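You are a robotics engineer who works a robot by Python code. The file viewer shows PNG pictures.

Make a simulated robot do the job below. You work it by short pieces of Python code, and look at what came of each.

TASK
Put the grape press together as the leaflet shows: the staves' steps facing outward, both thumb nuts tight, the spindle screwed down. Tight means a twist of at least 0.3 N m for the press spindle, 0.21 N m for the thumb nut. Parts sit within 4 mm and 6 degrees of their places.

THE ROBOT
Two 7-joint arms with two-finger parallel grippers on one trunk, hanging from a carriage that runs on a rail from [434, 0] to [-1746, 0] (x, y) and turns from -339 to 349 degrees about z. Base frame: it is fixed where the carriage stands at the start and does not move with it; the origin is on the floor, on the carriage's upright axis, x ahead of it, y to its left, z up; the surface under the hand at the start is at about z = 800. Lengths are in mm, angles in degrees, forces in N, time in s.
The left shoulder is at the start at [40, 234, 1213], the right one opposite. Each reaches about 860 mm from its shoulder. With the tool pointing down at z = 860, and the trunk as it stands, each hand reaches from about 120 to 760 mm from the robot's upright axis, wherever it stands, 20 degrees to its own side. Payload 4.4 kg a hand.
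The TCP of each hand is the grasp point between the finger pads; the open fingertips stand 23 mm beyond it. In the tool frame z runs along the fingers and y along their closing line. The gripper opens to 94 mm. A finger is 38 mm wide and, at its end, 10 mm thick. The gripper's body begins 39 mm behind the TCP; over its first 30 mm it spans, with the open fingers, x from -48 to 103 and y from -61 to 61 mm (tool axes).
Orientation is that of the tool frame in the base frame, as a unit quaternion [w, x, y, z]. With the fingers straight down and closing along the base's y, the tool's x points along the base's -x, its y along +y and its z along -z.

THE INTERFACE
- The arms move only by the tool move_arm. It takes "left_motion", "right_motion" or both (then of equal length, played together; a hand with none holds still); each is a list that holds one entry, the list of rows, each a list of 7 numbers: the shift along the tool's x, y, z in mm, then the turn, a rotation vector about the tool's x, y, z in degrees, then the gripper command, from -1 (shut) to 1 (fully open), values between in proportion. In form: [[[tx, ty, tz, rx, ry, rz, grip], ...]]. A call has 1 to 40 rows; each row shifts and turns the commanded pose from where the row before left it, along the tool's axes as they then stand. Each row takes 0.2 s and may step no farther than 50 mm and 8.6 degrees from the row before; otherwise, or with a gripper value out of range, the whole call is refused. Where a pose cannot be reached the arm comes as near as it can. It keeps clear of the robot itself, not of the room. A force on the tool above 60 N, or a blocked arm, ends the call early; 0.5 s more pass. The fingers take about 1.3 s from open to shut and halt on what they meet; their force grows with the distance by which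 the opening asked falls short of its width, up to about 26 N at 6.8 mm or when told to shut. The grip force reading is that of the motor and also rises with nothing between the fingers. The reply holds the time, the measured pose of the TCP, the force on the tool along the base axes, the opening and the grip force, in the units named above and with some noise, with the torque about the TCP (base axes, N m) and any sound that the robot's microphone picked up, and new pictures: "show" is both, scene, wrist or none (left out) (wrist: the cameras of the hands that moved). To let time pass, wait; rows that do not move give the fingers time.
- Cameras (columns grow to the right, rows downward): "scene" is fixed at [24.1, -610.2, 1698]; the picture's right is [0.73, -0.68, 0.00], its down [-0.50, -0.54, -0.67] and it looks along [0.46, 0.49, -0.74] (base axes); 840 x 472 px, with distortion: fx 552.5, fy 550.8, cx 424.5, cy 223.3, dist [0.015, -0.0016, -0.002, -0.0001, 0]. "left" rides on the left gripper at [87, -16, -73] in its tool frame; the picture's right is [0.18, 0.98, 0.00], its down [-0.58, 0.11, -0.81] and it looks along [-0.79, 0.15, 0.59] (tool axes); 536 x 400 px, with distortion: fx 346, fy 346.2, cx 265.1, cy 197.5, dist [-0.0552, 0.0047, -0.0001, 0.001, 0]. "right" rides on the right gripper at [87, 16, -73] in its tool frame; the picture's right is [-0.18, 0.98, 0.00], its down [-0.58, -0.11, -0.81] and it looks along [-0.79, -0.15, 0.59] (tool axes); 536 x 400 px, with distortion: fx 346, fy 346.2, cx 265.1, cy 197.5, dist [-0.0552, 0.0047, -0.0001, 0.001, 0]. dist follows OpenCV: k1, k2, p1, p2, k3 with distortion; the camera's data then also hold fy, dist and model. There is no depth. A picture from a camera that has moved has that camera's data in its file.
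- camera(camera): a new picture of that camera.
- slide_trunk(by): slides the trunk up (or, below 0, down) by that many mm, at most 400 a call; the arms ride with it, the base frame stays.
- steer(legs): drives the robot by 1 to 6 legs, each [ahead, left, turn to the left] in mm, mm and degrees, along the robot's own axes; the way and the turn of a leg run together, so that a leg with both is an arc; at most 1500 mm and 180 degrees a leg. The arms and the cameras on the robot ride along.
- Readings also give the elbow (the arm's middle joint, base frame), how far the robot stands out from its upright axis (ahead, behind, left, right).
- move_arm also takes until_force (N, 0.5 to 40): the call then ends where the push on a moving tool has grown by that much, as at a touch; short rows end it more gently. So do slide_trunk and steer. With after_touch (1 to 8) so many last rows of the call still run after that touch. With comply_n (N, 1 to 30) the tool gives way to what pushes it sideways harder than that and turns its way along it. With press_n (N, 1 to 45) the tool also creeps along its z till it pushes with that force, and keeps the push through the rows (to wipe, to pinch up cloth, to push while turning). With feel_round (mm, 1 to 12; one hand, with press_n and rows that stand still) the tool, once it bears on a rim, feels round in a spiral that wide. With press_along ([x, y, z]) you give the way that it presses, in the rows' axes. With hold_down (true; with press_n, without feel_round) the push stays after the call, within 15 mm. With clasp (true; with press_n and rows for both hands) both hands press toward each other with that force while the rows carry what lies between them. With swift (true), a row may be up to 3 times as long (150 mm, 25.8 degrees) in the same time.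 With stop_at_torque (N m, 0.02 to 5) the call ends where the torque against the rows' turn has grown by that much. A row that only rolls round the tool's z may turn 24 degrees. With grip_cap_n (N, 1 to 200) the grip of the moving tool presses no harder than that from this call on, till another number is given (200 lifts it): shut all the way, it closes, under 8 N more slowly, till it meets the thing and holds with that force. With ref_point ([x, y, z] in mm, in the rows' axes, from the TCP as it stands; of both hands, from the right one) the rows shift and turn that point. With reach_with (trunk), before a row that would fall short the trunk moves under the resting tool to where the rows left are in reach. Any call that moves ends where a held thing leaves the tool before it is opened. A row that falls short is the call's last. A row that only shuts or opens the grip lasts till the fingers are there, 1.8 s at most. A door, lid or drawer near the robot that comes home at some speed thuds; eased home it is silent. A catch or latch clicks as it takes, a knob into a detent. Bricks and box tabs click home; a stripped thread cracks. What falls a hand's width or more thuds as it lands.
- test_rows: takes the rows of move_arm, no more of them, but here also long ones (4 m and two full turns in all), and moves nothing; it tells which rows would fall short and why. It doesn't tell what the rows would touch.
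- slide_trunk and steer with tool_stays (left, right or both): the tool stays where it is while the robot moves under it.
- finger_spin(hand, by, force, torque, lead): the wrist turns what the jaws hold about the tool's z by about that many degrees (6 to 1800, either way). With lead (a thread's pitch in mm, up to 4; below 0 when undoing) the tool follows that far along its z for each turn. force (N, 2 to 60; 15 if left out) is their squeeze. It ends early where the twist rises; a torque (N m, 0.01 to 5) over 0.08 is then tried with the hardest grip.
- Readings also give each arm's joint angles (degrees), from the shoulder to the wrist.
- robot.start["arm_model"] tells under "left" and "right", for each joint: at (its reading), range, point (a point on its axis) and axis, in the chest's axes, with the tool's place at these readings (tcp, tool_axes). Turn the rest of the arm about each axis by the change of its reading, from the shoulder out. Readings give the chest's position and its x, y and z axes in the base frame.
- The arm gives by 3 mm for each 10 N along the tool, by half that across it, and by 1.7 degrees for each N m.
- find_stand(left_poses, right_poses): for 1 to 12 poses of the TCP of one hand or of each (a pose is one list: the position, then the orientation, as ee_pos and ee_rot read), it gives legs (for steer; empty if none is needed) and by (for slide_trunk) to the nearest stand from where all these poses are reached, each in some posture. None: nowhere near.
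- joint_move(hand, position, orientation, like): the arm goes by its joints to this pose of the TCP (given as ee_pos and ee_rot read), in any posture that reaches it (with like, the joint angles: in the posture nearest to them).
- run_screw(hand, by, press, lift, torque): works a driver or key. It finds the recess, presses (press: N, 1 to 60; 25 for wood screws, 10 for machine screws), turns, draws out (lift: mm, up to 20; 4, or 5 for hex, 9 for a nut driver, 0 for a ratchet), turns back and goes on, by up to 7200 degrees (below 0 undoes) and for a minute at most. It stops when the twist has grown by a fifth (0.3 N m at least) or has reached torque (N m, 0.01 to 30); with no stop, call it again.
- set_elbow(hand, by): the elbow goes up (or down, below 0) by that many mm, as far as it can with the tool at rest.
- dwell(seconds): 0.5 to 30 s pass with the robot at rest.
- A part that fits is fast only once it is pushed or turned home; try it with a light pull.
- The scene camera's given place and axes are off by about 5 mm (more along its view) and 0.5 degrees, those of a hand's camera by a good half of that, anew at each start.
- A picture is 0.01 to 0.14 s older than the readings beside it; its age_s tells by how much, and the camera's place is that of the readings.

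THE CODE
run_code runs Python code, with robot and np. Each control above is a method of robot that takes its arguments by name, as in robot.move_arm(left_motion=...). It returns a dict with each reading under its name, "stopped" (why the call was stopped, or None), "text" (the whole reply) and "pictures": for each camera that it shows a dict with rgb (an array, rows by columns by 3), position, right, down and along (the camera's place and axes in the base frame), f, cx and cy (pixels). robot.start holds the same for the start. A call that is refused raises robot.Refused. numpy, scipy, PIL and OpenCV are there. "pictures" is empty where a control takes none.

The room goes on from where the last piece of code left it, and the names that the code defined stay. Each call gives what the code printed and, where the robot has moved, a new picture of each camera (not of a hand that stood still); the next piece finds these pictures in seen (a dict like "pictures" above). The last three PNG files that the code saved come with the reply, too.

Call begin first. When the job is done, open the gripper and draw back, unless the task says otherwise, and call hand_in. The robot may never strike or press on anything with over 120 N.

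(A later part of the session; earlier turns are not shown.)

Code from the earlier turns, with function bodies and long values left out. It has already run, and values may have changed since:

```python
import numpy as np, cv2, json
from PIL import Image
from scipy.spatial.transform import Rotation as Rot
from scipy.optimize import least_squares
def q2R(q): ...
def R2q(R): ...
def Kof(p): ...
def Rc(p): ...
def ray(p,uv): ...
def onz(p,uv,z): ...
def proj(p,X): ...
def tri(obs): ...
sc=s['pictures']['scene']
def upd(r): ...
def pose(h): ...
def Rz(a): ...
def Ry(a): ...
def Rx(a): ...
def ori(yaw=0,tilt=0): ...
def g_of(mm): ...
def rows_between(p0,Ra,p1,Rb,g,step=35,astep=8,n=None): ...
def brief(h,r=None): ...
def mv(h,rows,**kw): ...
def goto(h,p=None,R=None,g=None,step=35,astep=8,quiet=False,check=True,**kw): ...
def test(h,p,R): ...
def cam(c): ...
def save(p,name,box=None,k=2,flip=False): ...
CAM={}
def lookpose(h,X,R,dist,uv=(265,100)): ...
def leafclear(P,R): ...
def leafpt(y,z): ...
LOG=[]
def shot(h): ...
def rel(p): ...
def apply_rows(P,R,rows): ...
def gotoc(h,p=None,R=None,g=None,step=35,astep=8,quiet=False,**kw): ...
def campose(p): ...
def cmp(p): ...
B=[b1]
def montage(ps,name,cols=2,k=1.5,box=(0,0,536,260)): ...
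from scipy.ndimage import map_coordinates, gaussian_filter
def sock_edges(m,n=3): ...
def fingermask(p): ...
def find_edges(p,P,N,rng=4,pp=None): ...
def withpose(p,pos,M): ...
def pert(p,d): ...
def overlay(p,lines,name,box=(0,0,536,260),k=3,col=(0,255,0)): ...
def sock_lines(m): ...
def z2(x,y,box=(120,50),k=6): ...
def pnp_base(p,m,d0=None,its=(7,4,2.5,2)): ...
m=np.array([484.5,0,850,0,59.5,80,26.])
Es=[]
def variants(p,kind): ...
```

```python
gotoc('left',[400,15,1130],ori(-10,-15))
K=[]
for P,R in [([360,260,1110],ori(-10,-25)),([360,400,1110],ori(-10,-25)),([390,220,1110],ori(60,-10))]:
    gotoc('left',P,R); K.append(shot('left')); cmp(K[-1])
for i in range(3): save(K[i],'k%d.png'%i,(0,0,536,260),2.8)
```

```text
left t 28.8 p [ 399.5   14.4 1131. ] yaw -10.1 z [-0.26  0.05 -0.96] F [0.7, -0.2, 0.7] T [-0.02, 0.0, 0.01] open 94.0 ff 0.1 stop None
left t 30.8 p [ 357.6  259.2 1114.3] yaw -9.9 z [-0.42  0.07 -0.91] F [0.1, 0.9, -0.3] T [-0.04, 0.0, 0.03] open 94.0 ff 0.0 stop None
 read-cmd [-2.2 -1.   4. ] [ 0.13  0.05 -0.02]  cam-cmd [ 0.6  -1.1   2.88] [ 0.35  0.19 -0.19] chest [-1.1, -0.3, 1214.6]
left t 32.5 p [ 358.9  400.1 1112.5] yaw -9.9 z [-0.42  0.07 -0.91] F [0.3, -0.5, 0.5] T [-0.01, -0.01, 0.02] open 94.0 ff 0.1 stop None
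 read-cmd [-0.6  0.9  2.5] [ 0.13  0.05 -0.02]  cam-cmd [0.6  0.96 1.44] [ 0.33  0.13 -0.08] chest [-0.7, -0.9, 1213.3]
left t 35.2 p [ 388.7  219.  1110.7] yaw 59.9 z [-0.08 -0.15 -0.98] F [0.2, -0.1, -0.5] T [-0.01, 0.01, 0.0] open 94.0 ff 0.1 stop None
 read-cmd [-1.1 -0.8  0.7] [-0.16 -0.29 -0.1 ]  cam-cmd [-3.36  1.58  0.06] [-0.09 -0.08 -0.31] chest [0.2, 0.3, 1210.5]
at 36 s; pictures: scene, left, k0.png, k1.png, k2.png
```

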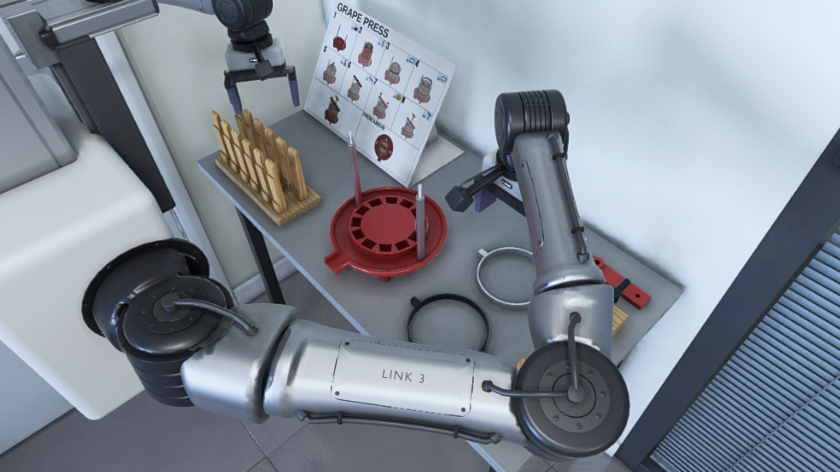

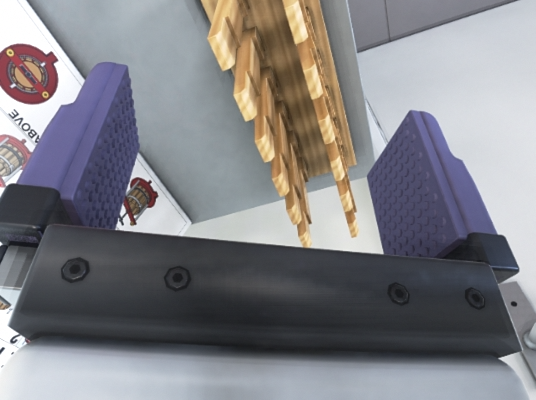

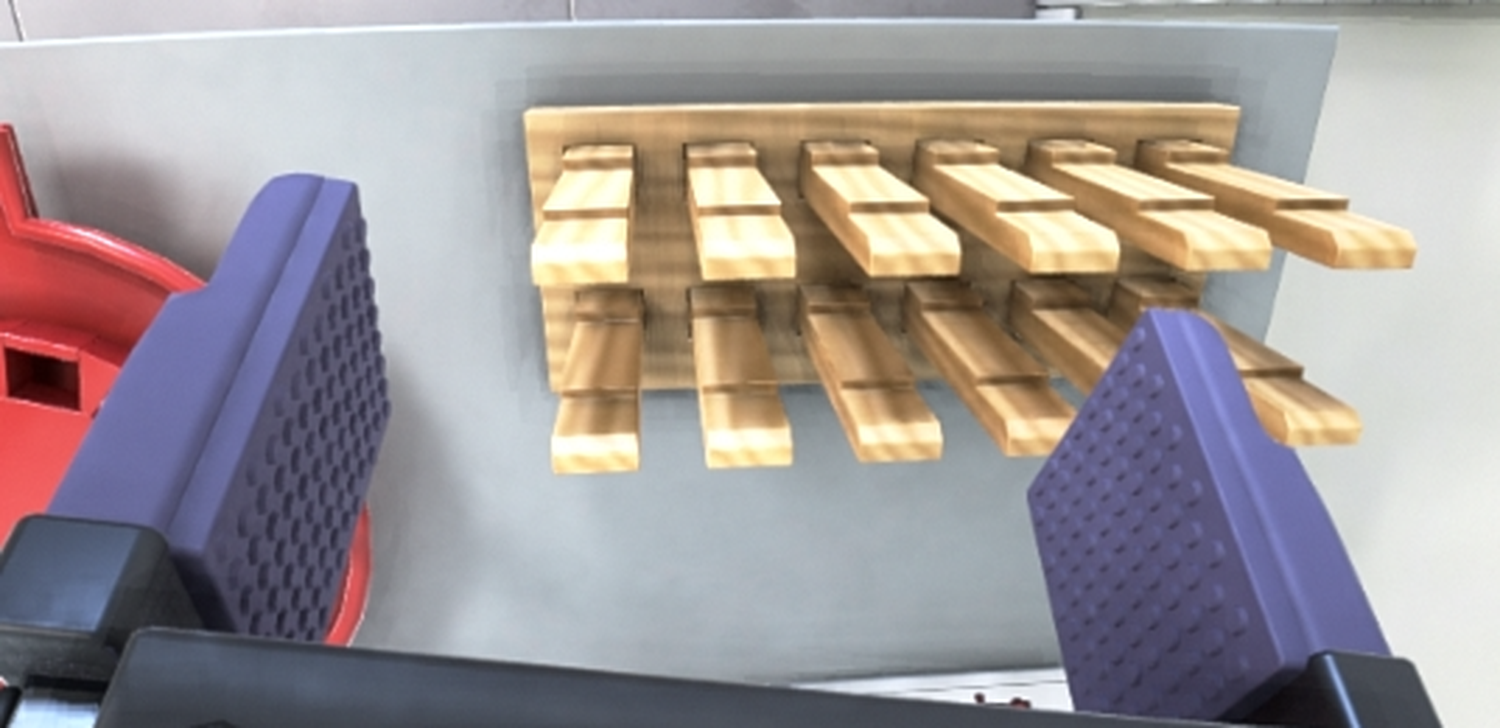

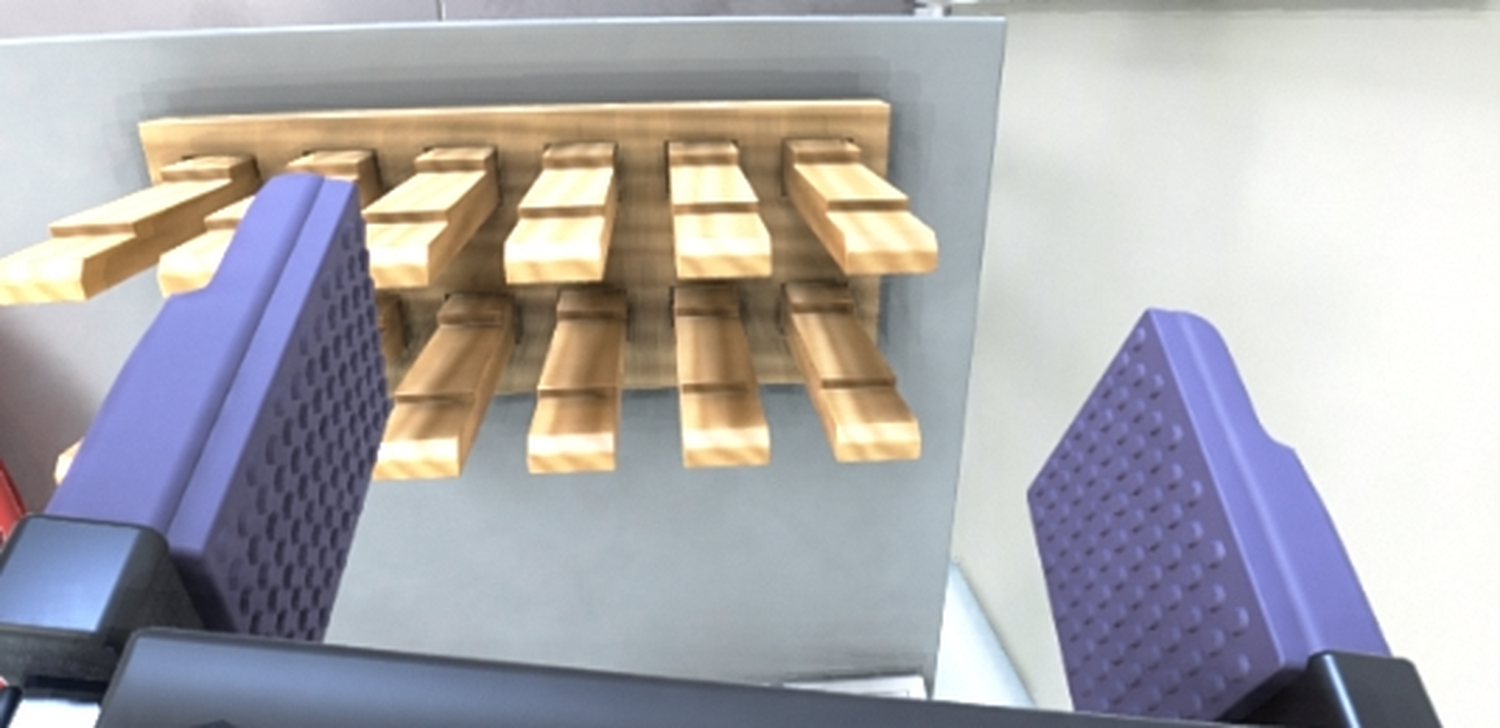

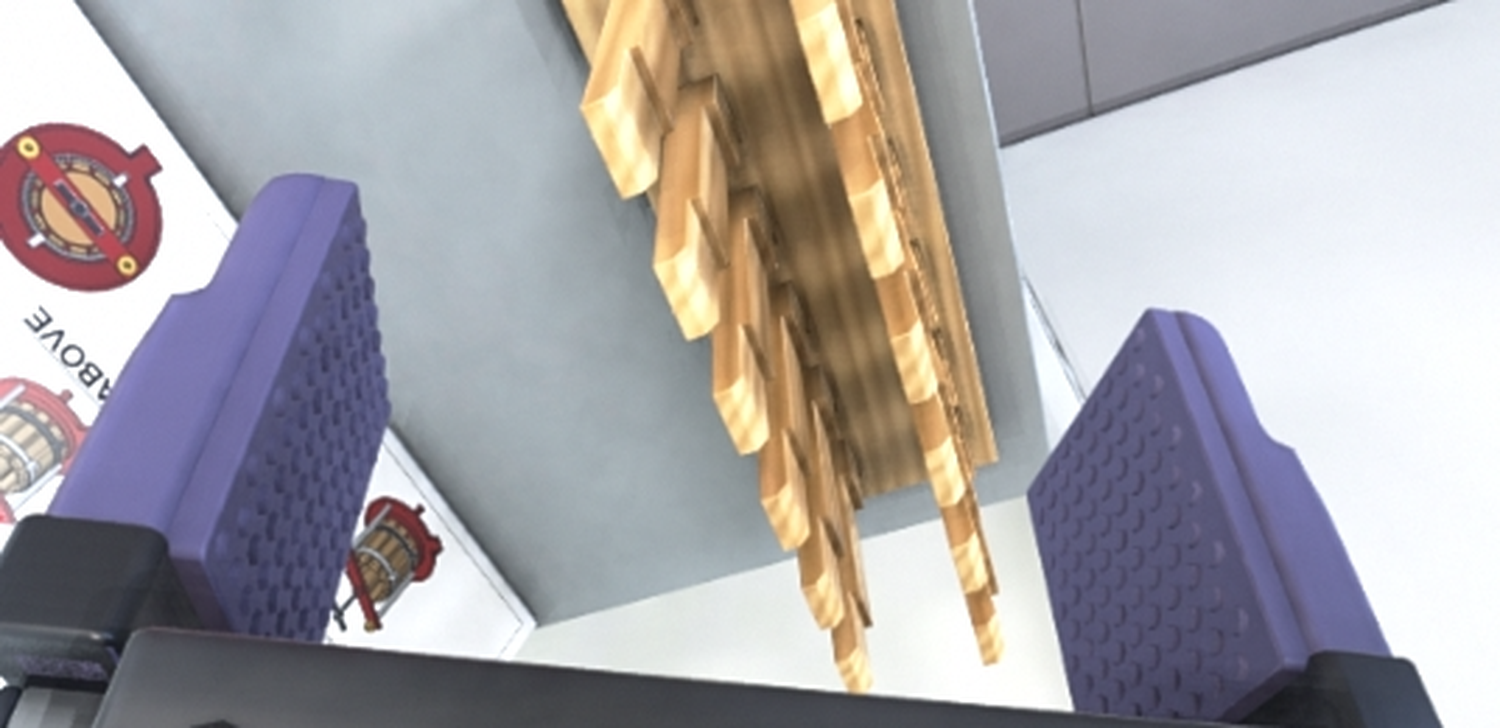

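```python
def zz(x,y,k=2.8,box=(0,0)): return (box[0]+(x+.5)/k-.5,box[1]+(y+.5)/k-.5)
def t2(a,b,pa=None,pb=None): 
    X,e=tri([(pa or K[0],zz(*a)),(pb or K[1],zz(*b))]); print(X,e); return X
print('front tops')
t2((626,281),(83,299));t2((958,273),(428,286));t2((1032,272),(508,283));t2((1116,271),(601,280));t2((1190,270),(680,277));t2((1268,268),(769,275));t2((1338,267),(848,273));t2((1413,266),(934,271))
print('back tops')
t2((940,458),(458,475));t2((1012,454),(530,472));t2((1287,444),(839,460));t2((1359,442),(918,457))
print('upper step front edge');t2((997,202),(521,208));t2((1072,200),(604,207));t2((1140,199),(672,205));t2((1213,198),(755,203))
print('lower step front edge');t2((940,152),(552,155));t2((997,151),(613,155));t2((1053,150),(670,153));t2((1112,150),(735,152))
print('rack top corner');t2((527,112),(139,125));t2((1239,105),(889,104))
print('table corner');t2((1337,26),(1005,17))
for c in [(535,284),(626,281),(705,279),(793,276),(873,275),(958,273),(553,473),(637,470),(708,467),(790,464),(862,461),(940,458)]: print(onz(K[0],zz(*c),962))
```

```text
front tops
[368.64 239.05 955.54] [array([-0. , -0.5]), array([0.1, 0.5])]
[368.78 329.23 955.59] [array([ 0. , -0.3]), array([0. , 0.3])]
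[368.8  350.12 955.55] [array([ 0. , -0.4]), array([0. , 0.5])]
[368.92 374.51 955.12] [array([ 0. , -0.5]), array([0. , 0.6])]
[368.45 395.41 956.69] [array([ 0.1, -0.7]), array([0. , 0.7])]
[368.46 419.13 956.08] [array([ 0. , -0.4]), array([0. , 0.4])]
[368.27 440.36 956.47] [array([ 0. , -0.4]), array([-0. ,  0.4])]
[368.09 463.79 956.72] [array([ 0. , -0.3]), array([-0. ,  0.3])]
back tops
[423.63 329.27 955.06] [array([-0. , -0.6]), array([0. , 0.6])]
[422.23 350.44 957.72] [array([-0. , -0.3]), array([0. , 0.4])]
[423.47 440.56 954.75] [array([ 0. , -0.3]), array([0. , 0.3])]
[422.86 463.97 956.22] [array([ 0. , -0.4]), array([0. , 0.4])]
upper step front edge
[355.87 350.52 918.9 ] [array([ 0. , -0.6]), array([0. , 0.6])]
[356.02 374.49 917.86] [array([ 0. , -0.2]), array([0. , 0.2])]
[355.25 394.36 921.81] [array([ 0. , -0.1]), array([0. , 0.1])]
[355.3  418.66 920.51] [array([ 0. , -0.1]), array([0. , 0.1])]
lower step front edge
[350.1  352.91 842.06] [array([ 0. , -0.5]), array([0. , 0.6])]
[350.25 374.66 841.85] [array([ 0. , -0.2]), array([0. , 0.2])]
[349.66 395.13 844.64] [array([ 0. , -0.2]), array([0. , 0.2])]
[349.83 418.55 843.52] [array([ 0. , -0.2]), array([0. , 0.2])]
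rack top corner
[336.27 201.04 822.63] [array([0. , 0.1]), array([-0. , -0.1])]
[335.59 479.09 820.39] [array([-0.,  0.]), array([ 0., -0.])]
table corner
[305.91 528.4  797.84] [array([ 0.1, -0.4]), array([-0. ,  0.4])]
[367.51 215.81 962.  ]
[367.48 239.3  962.  ]
[367.55 259.85 962.  ]
[367.37 282.98 962.  ]
[367.61 304.3  962.  ]
[367.55 327.29 962.  ]
[420.96 215.25 962.  ]
[421.11 239.08 962.  ]
[421.07 259.39 962.  ]
[421.14 283.07 962.  ]
[421.08 304.1  962.  ]
[421.07 327.2  962.  ]
at 36 s; pictures: none, as the robot has not moved
```

```python
def toolcam(p):
    c,M=CAM[p['h']];return withpose(p,c,M)
def onplane(p,uv,n,d):
    r=ray(p,uv);o=p['position'];n=np.array(n,float);return o+r*(d-o@n)/(r@n)
tc=toolcam(K[1])
for uv,y in [((1148,310),47),((1029,494),47),((1283,680),47),((357,184),-47),((390,405),-47),((205,556),-47)]:
    print(onplane(tc,zz(*uv),[0,1,0],y))
save(K[1],'a.png',(0,40,200,300),4.5);save(K[1],'b.png',(336,80,536,320),4.5)
gotoc('left',[400,100,1130],ori(-10,0))
for P,R in [([380,90,1085],ori(-10,0)),([380,-70,1085],ori(-10,0))]:
    gotoc('left',P,R); B.append(shot('left')); cmp(B[-1])
montage(B[-2:],'c.png',cols=1,k=2.5)
```

```text
[20.48 47.   24.15]
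[-16.29  47.    23.73]
[ 20.26  47.   -29.02]
[ 26.53 -47.    15.35]
[ -6.83 -47.    16.22]
[ 25.93 -47.   -31.54]
left t 37.8 p [ 398.1   98.9 1130.9] yaw -10.2 z [-0.  0. -1.] F [-0.2, -0.6, 0.3] T [0.02, 0.04, 0.0] open 94.0 ff 0.1 stop None
left t 38.7 p [ 378.4   86.9 1085.5] yaw -10.0 z [-0.  0. -1.] F [0.1, 0.3, -0.5] T [0.02, 0.0, 0.01] open 94.0 ff 0.1 stop None
 read-cmd [-1.5 -2.6  0.4] [0.02 0.23 0.02]  cam-cmd [ 1.6  -2.96  1.13] [ 0.08  0.21 -0.11] chest [-0.5, -1.8, 1211.5]
left t 40.6 p [ 379.1  -70.7 1086.9] yaw -10.0 z [-0.01  0.   -1.  ] F [0.5, -0.5, 0.1] T [0.01, 0.02, 0.01] open 94.0 ff 0.0 stop None
 read-cmd [-0.8 -0.3  1.8] [0.02 0.23 0.02]  cam-cmd [-0.3  -0.91  0.9 ] [ 0.23  0.3  -0.14] chest [0.4, 0.7, 1212.0]
at 41 s; pictures: scene, left, a.png, b.png, c.png
```

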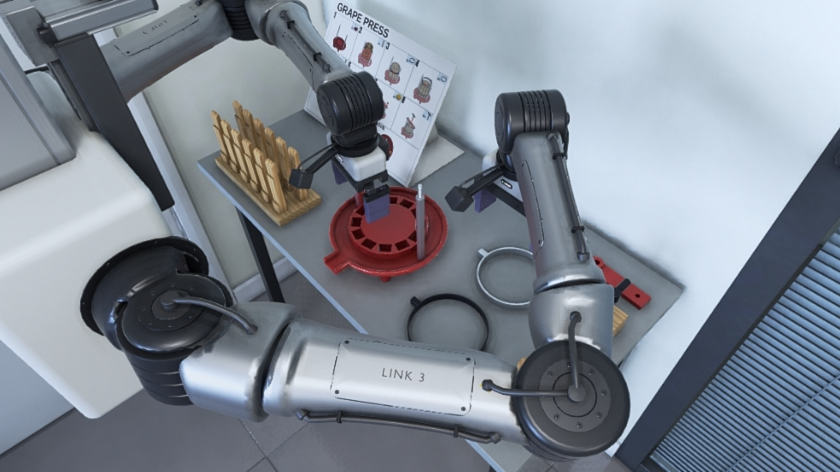

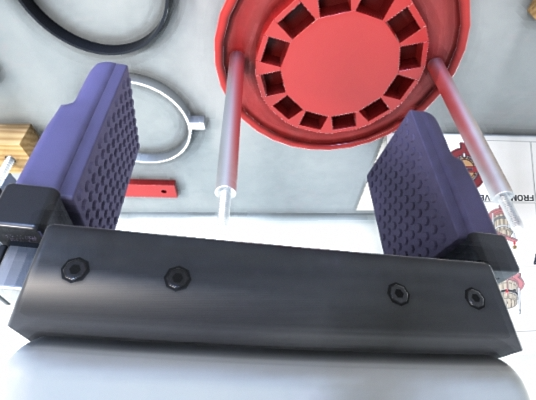

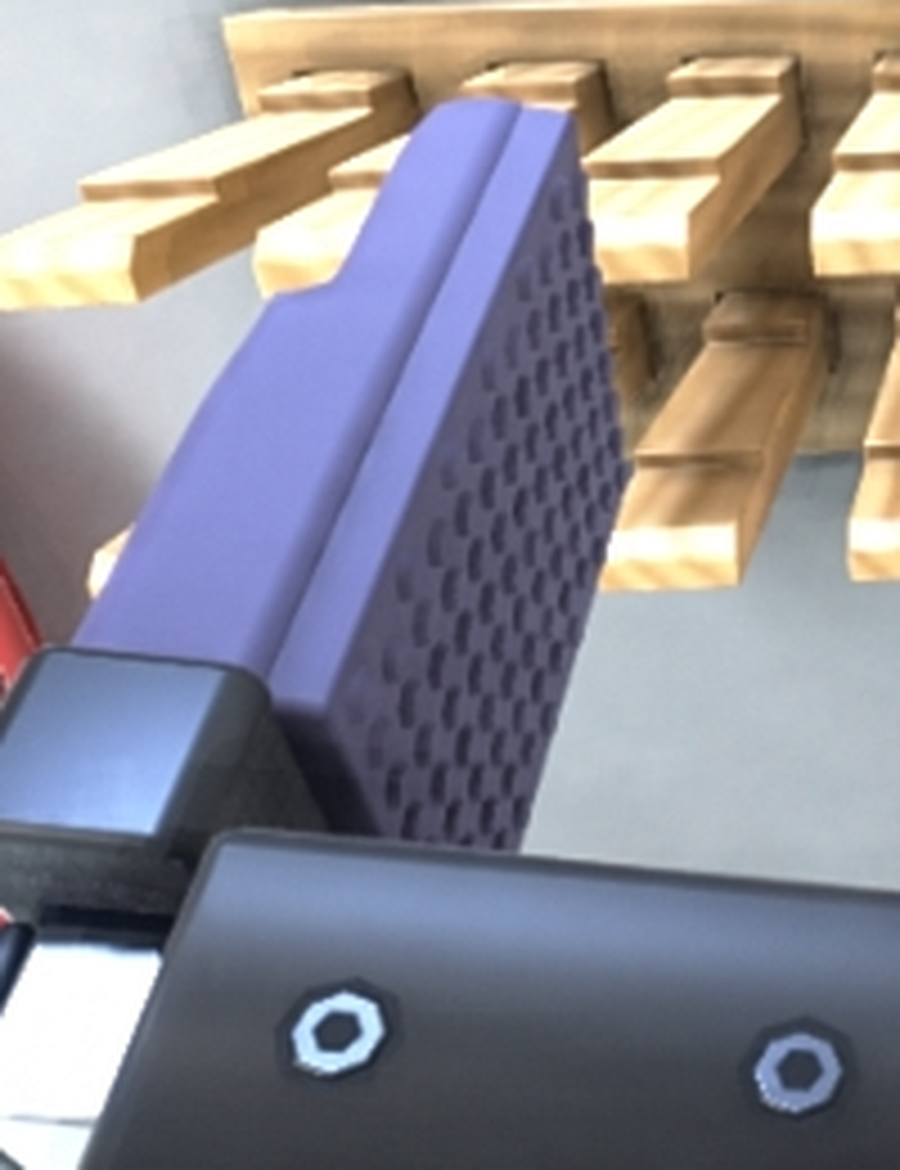

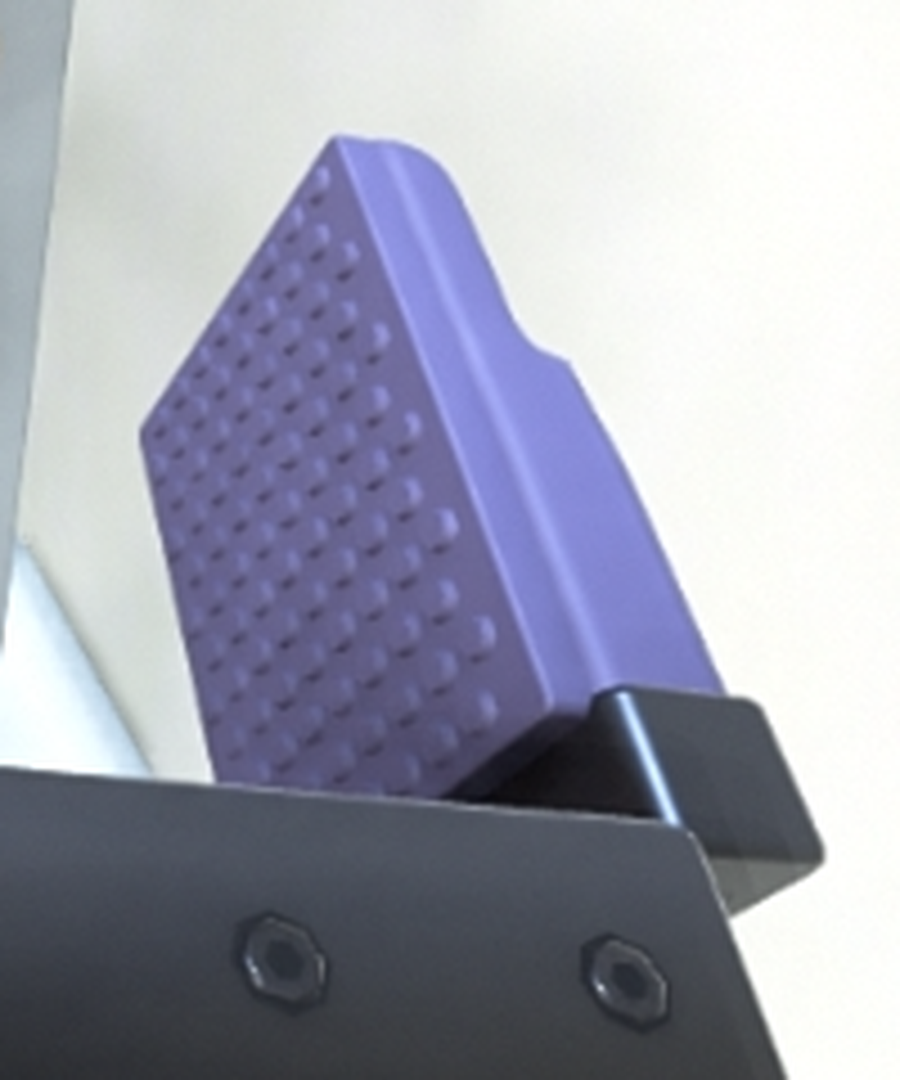

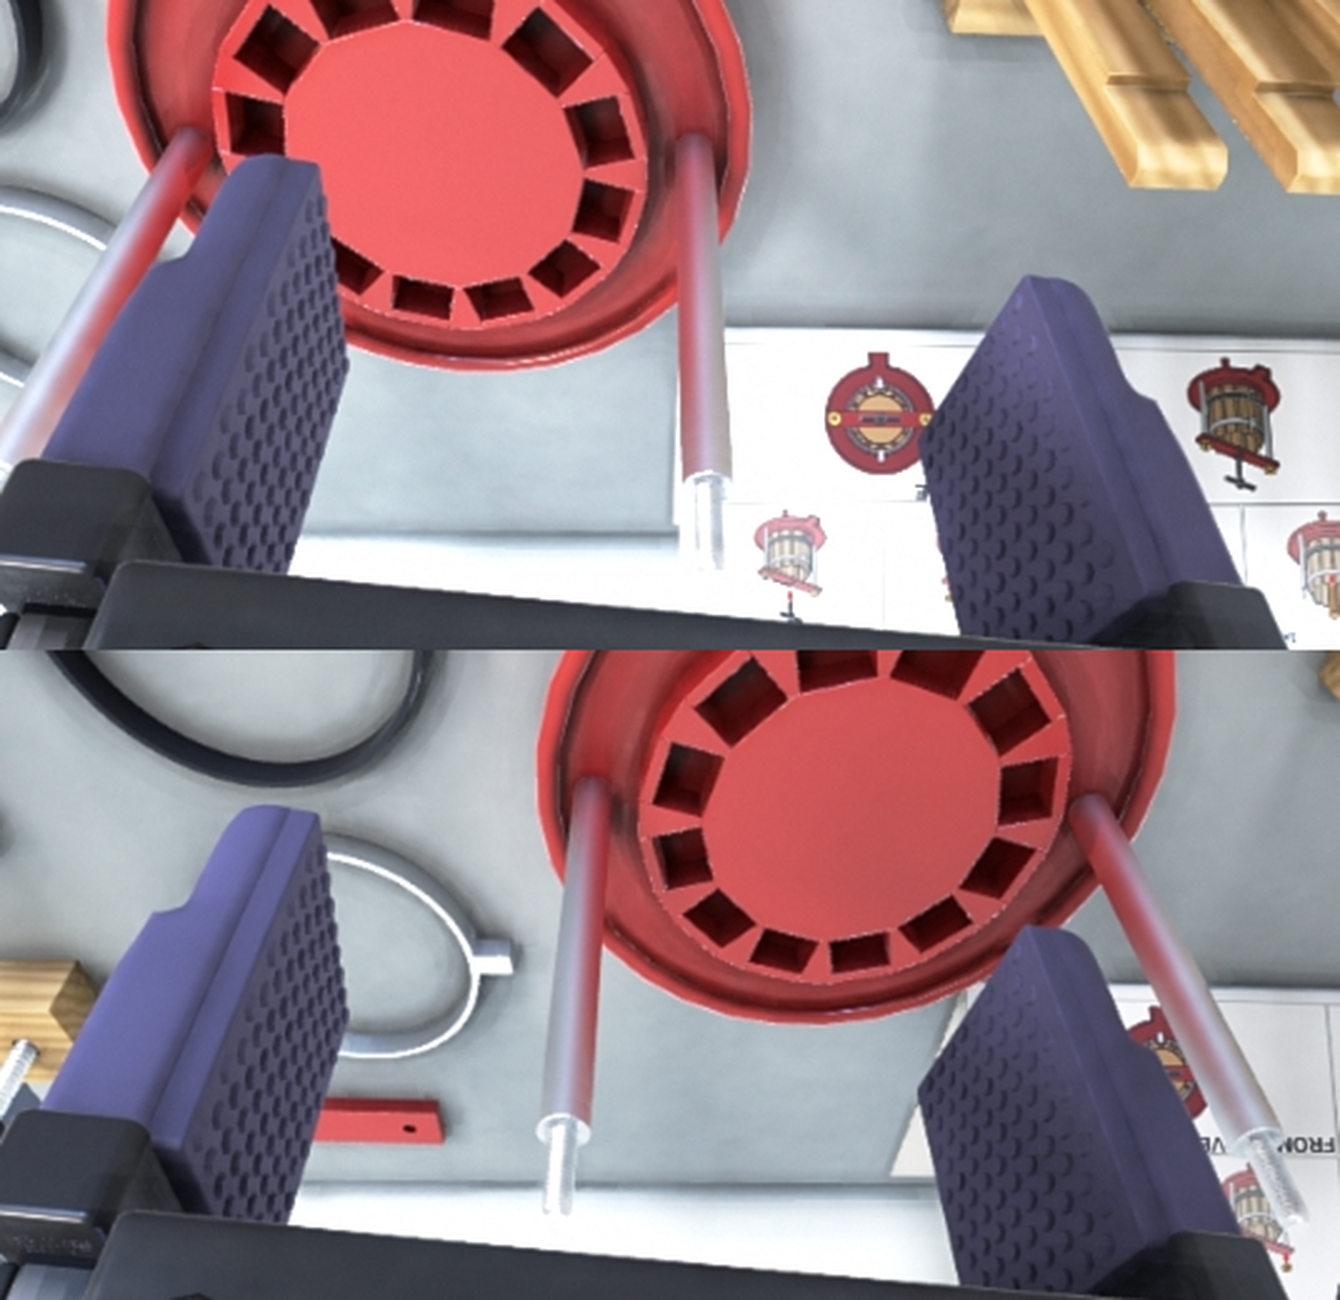

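```python
rr=np.array([np.r_[rel(p)] for p in LOG]);print(rr.mean(0),rr.std(0))
gotoc('left',[430,130,1120],ori(-10,0))
gotoc('left',[470,-20,1150],ori(-10,15))
FG=[]
for w in(94,64,34,10):
    gotoc('left',g=g_of(w)); FG.append(shot('left'))
montage(FG,'a.png',cols=2,k=1.6,box=(0,30,536,290))
```

```text
[ 88.03 -17.17 -73.22   0.01  -0.     0.25] [1.09 1.02 0.64 0.08 0.08 0.06]
left t 42.7 p [ 429.1  130.8 1121. ] yaw -10.1 z [-0. -0. -1.] F [0.5, -0.3, 0.4] T [-0.01, 0.01, 0.02] open 94.0 ff 0.0 stop None
left t 44.1 p [ 469.4  -20.1 1152.7] yaw -10.2 z [ 0.26 -0.04 -0.97] F [-0.6, 0.1, 0.3] T [0.01, -0.01, -0.02] open 94.0 ff 0.0 stop None
left t 44.4 p [ 469.4  -19.8 1152.5] yaw -10.2 z [ 0.26 -0.04 -0.97] F [-0.6, -0.2, -0.1] T [-0.01, -0.02, -0.01] open 94.0 ff 0.0 stop None
left t 45.8 p [ 469.3  -19.6 1152.5] yaw -10.3 z [ 0.26 -0.04 -0.97] F [0.0, -0.1, 1.3] T [0.02, -0.03, -0.01] open 64.1 ff 0.0 stop None
left t 47.3 p [ 469.3  -19.6 1152.5] yaw -10.3 z [ 0.26 -0.04 -0.97] F [0.2, 0.6, -0.1] T [0.0, -0.01, 0.0] open 33.8 ff 0.1 stop None
left t 48.8 p [ 469.3  -19.6 1152.5] yaw -10.3 z [ 0.26 -0.04 -0.97] F [-0.7, 0.4, 1.1] T [0.01, 0.01, 0.0] open 9.9 ff 0.0 stop None
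at 49 s; pictures: scene, left, a.png
```

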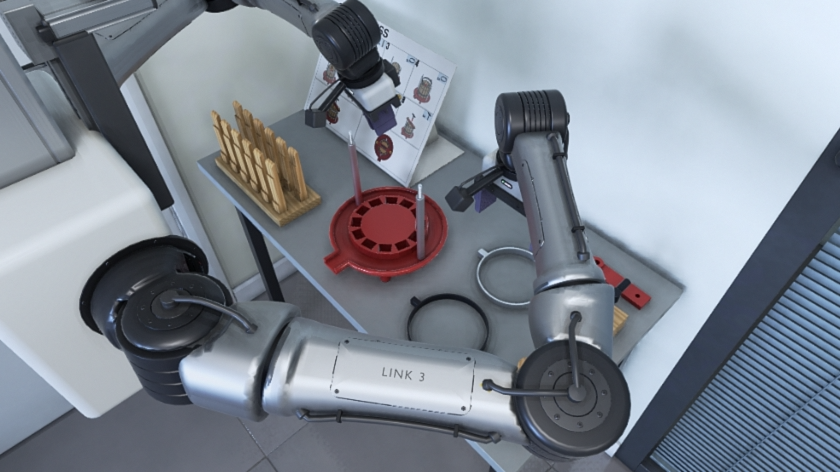

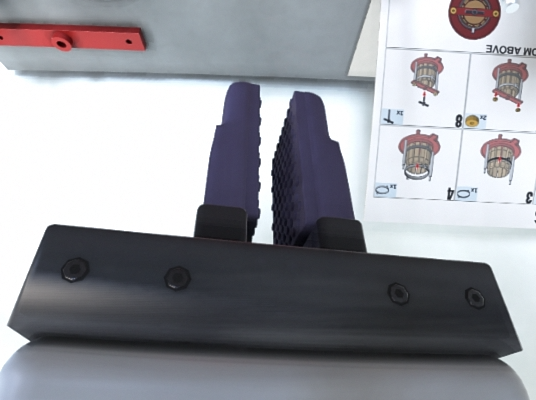

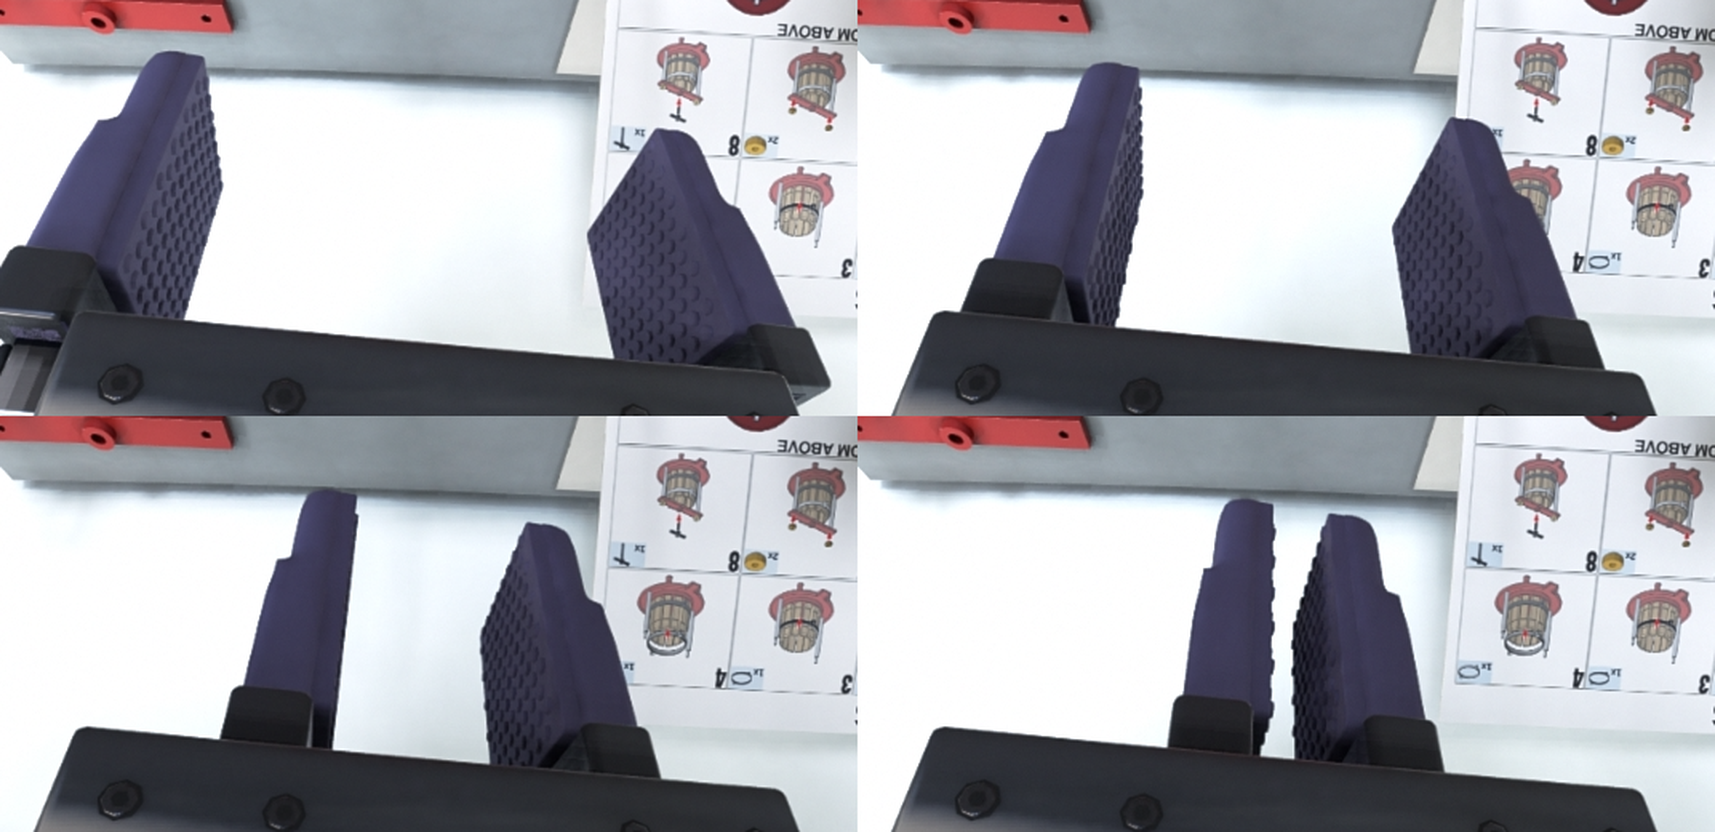

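```python
def nominal(h):
    c=np.array([87,-16. if h=='left' else 16.,-73])
    al=-c/np.linalg.norm(c)
    return c
print(CAM['left'][1]@Rot.from_rotvec(rr.mean(0)[3:],degrees=True).as_matrix())
np.set_printoptions(precision=4)
Ml=CAM['left'][1]@Rot.from_rotvec(rr.mean(0)[3:],degrees=True).as_matrix();print(Ml, Ml[:,0]@[0,0,1])
np.set_printoptions(precision=2)
def mz(x,y,i): return zz(x-(i%2)*857.6,y-(i//2)*416,1.6,(0,30))
FC=[(0,(204,57),19,-1),(0,(223,185),-19,-1),(0,(654,128),19,1),(0,(587,234),-19,1),(1,(1138,68),19,-1),(1,(1451,118),19,1),(1,(1393,228),-19,1),(2,(356,495),19,-1),(2,(525,522),19,1),(2,(481,634),-19,1),(3,(1273,505),19,-1),(3,(1325,514),19,1),(3,(1293,626),-19,1)]
CAM['left']=(np.array([87.,-16,-73]),Ml)
Es=[pnp_base(p,np.array([482.73,-0.05,865.39,-0.37,55.74,75.55,25.73])) for p in B]
def f(x,wf=1):
    P,N=sock_edges(x[:7]);out=[]
    for p,(d,(e,nv,ok),_) in zip(B,Es):
        out.append(((proj(pert(p,x[7:13]),P[ok])-e[ok])*nv[ok]).sum(1)*.4)
    tc=pert(toolcam(FG[0]),x[7:13])
    for i,uv,xx,sg in FC:
        out.append((proj(tc,[np.sign(xx)*x[14],sg*(FG[i]['open']/2+x[13]),x[15]])-mz(*uv,i))*wf)
    return np.r_[np.concatenate(out),x[7:10]/3,x[10:13]/.4,(x[14]-18.7)/.3,(x[15]-22.8)/.3]
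r=least_squares(f,np.r_[482.73,-0.05,865.39,-0.37,55.74,75.55,25.73,np.zeros(6),0.5,19,23],loss='soft_l1',f_scale=.7)
print(r.x);print(r.fun[-34:-8]);print('rms',np.sqrt(np.mean(r.fun[:-34]**2))/.4)
print('cam in tool',pert(toolcam(FG[0]),r.x[7:13])['position'])
print(np.sqrt(np.diag(np.linalg.inv(r.jac.T@r.jac))))
```

```text
[[ 0.18 -0.58 -0.79]
 [ 0.98  0.11  0.15]
 [-0.   -0.81  0.59]]
[[ 0.1838 -0.5812 -0.7927]
 [ 0.983   0.1082  0.1486]
 [-0.0006 -0.8065  0.5912]] -0.0006250394734307026
[482.55   0.26 866.38  -1.13  55.68  75.45  25.68  -0.99  -0.55   1.25  -0.37   0.08   0.13   0.59  18.09  22.86]
[-1.28  0.3  -1.19  1.22  1.29 -0.29  0.49 -1.49 -0.18  0.36 -0.56 -0.67 -0.23 -1.86  0.74  0.57 -0.07 -0.05 -0.89  0.1   0.5  -0.09  1.21 -0.56 -0.59  1.64]
rms 0.6334591435376489
cam in tool [ 86.15 -16.85 -71.81]
[0.38 0.34 0.88 0.14 0.21 0.25 0.24 0.29 0.53 0.7  0.16 0.09 0.11 0.21 0.27 0.31]
at 49 s; pictures: none, as the robot has not moved
```

```python
def ff(x):
    tc=pert(toolcam(FG[0]),x[:6])
    return np.r_[np.concatenate([(proj(tc,[np.sign(xx)*x[7],sg*(FG[i]['open']/2+x[6]),x[8]])-mz(*uv,i)) for i,uv,xx,sg in FC]),x[:3]/3,x[3:6]/.4,(x[7]-18.7)/.3,(x[8]-22.8)/.3]
r=least_squares(ff,np.r_[np.zeros(6),.5,19,23]);print('fingers',r.x,np.sqrt(np.mean(r.fun**2)),pert(toolcam(FG[0]),r.x[:6])['position'])
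DF=r.x[:6]
def fb(x,sp=.7,sr=.15):
    P,N=sock_edges(x[:7]);out=[]
    for j,(p,(d,(e,nv,ok),_)) in enumerate(zip(B,Es)):
        dv=x[13+6*j:19+6*j]
        out.append(((proj(pert(p,x[7:13]+dv),P[ok])-e[ok])*nv[ok]).sum(1)/.4)
        out.append(np.r_[dv[:3]/sp,dv[3:]/sr])
    return np.r_[np.concatenate(out),x[7:10]/3,x[10:13]/.5]
r=least_squares(fb,np.r_[482.73,-0.05,865.39,-0.37,55.74,75.55,25.73,np.zeros(6+6*len(B))],loss='soft_l1')
print(r.x[:13],np.sqrt(np.mean(r.fun**2)));print(r.x[13:].reshape(-1,6));print(np.sqrt(np.diag(np.linalg.inv(r.jac.T@r.jac)))[:13])
```

```text
fingers [ 0.09  0.44 -0.25 -0.08 -0.31 -0.25  0.86 18.28 22.81] 0.6584012739212818 [ 86.96 -15.9  -73.51]
[482.68   0.78 866.65  -1.03  55.7   75.47  25.69  -0.44  -0.06   1.02  -0.32   0.1    0.02] 0.5027644439142026
[[-0.55 -0.11  0.15 -0.01 -0.05 -0.09]
 [-0.23  0.23  0.49  0.01 -0.04 -0.01]
 [ 0.26 -0.15 -0.    0.02  0.1   0.  ]
 [-0.12 -0.3   0.21  0.01 -0.02 -0.06]
 [-0.25  0.   -0.48 -0.04 -0.01  0.03]
 [-0.12 -0.13 -0.04  0.02  0.02 -0.02]
 [ 1.07  0.1  -0.41  0.05  0.05  0.13]
 [ 0.31  0.38  0.11 -0.07 -0.02  0.03]]
[1.   1.11 2.   0.27 0.39 0.53 0.18 1.37 1.26 2.04 0.08 0.19 0.22]
at 49 s; pictures: none, as the robot has not moved
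```

```python
def fj(x):
    return np.r_[fb(x[:-3])[:-6],ff(np.r_[x[7:13],x[-3:]])/.8]
r=least_squares(fj,np.r_[r.x,.8,18.5,23],loss='soft_l1');print(r.x[:13],r.x[-3:])
DEL={'left':r.x[7:13].copy(),'right':np.zeros(6)}; BASE=r.x[:7].copy()
BV=[pert(p,DEL['left']+r.x[13+6*j:19+6*j]) for j,p in enumerate(B)]
def cal(p): return pert(p,DEL[p['h']])
def tcal(p): return pert(toolcam(p),DEL[p['h']])
save(B[3],'a.png',(290,60,370,150),12);save(B[7],'b.png',(190,160,270,250),12);save(B[7],'c.png',(470,160,536,250),12)
```

```text
[482.3    0.26 866.54  -0.96  55.9   75.74  25.78  -1.02  -0.03  -0.34  -0.3    0.12  -0.05] [ 0.92 18.27 22.8 ]
at 49 s; pictures: a.png, b.png, c.png
```

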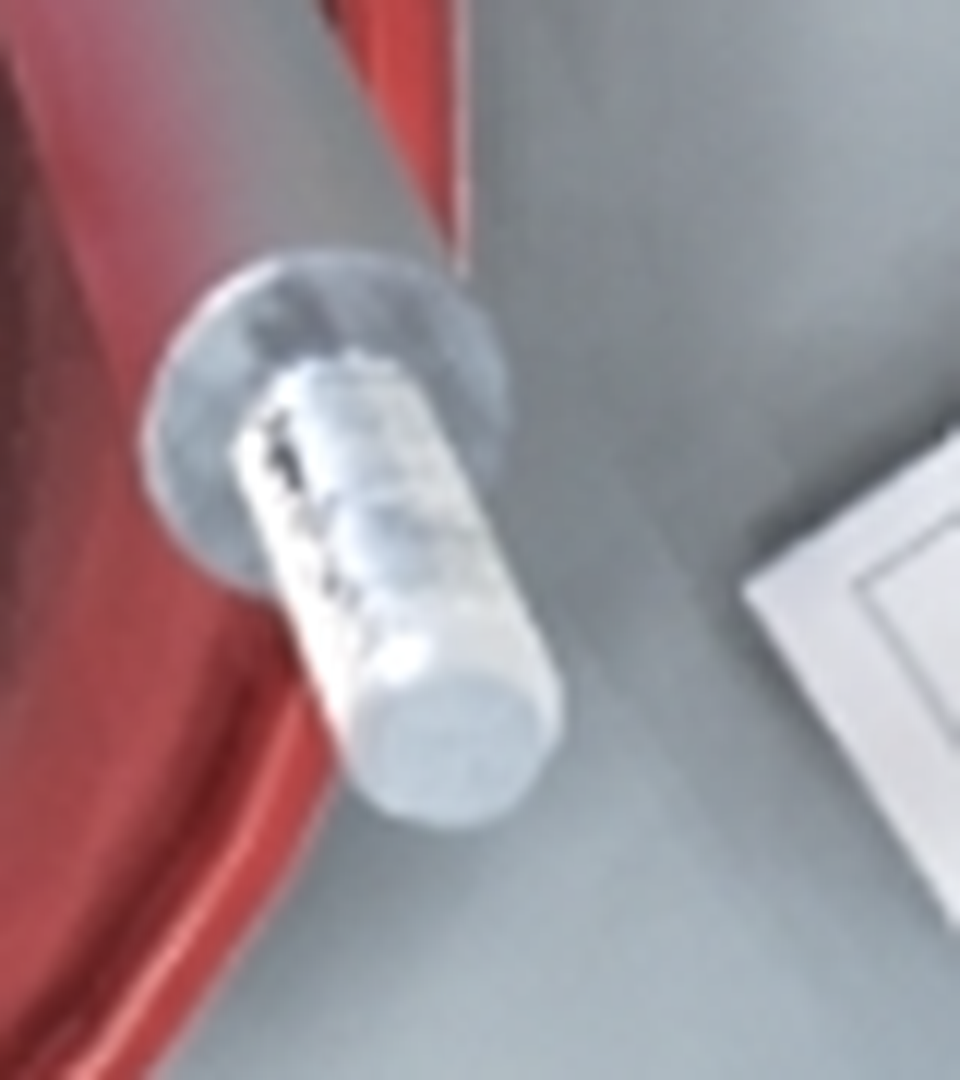

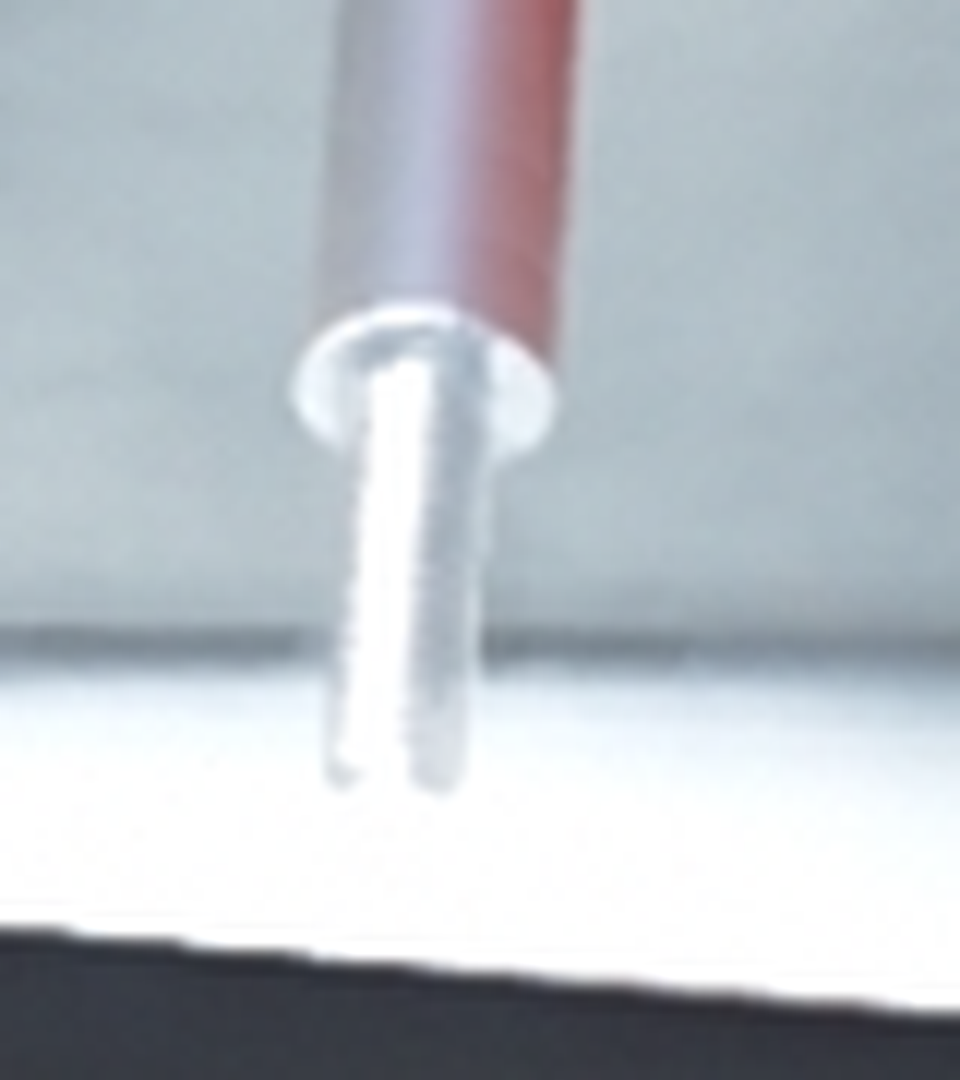

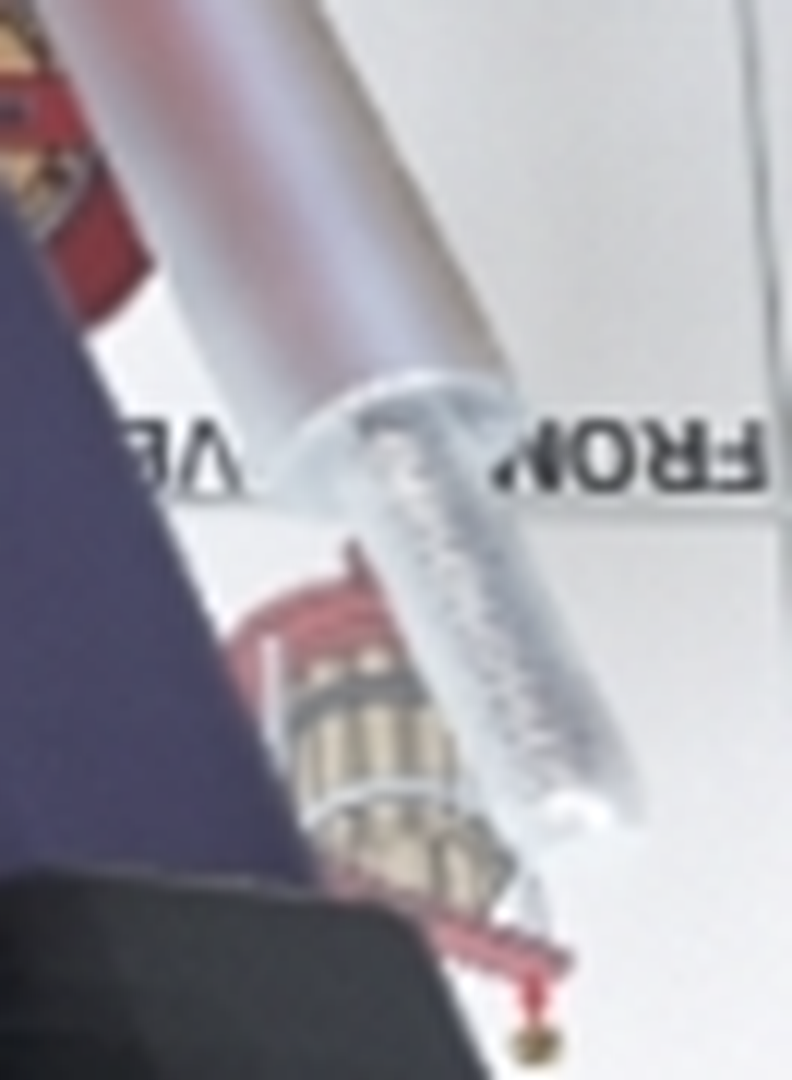

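```python
print('shoulder L',tri([(BV[3],zz(325,425,12,(290,60))),(BV[7],zz(395,440,12,(470,160))),(BV[6],zz(707,488,2.5))]))
print('tip L',tri([(BV[3],zz(450,750,12,(290,60))),(BV[7],zz(585,822,12,(470,160)))]))
print('shoulder R',tri([(BV[7],zz(424,392,12,(190,160))),(BV[4],zz(124,885-780,1.5))]))
print('tip R',tri([(BV[7],zz(395,785,12,(190,160))),(BV[4],zz(101,922-780,1.5))]))
Kc=[cal(k) for k in K]
for a,b in [((958,273),(428,286)),((1032,272),(508,283)),((1116,271),(601,280)),((1190,270),(680,277)),((1268,268),(769,275)),((940,458),(458,475)),((1012,454),(530,472)),((1287,444),(839,460))]: t2(a,b,Kc[0],Kc[1])
print('b0 corners');t2((553,473),(1130*2.8/2.5,187*2.8/2.5),Kc[0],BV[6]);t2((637,470),(1217*2.8/2.5,189*2.8/2.5),Kc[0],BV[6])
save(K[1],'a.png',(0,35,130,125),10);save(K[2],'b.png',(190,0,330,130),8)
```

```text
shoulder L (array([ 483.82,  100.14, 1015.62]), [array([-0.3,  0.3]), array([-0.1,  0.4]), array([ 0.3, -0.4])])
tip L (array([ 483.95,  100.12, 1042.54]), [array([-0.1, -1.1]), array([-0.5,  0.5])])
shoulder R (array([ 479.08, -100.7 , 1017.22]), [array([-2. ,  0.5]), array([3.2, 0.8])])
tip R (array([ 479.96,  -99.36, 1042.59]), [array([-0.1,  0. ]), array([0.1, 0. ])])
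[369.98 328.67 956.15] [array([ 0. , -0.2]), array([0. , 0.3])]
[369.96 349.56 956.17] [array([ 0. , -0.4]), array([0. , 0.4])]
[370.05 373.93 955.82] [array([ 0. , -0.4]), array([0. , 0.5])]
[369.53 394.81 957.44] [array([ 0.1, -0.6]), array([0. , 0.6])]
[369.5  418.51 956.9 ] [array([ 0. , -0.3]), array([0. , 0.3])]
[424.83 328.78 955.91] [array([-0. , -0.5]), array([0. , 0.5])]
[423.37 349.94 958.63] [array([-0. , -0.3]), array([0. , 0.3])]
[424.44 439.98 955.94] [array([ 0. , -0.3]), array([0. , 0.3])]
b0 corners
[424.82 213.95 956.9 ] [array([-0.,  0.]), array([ 0., -0.])]
[424.58 238.39 957.21] [array([ 0. , -0.3]), array([-0.2,  0.3])]
at 49 s; pictures: a.png, b.png
```

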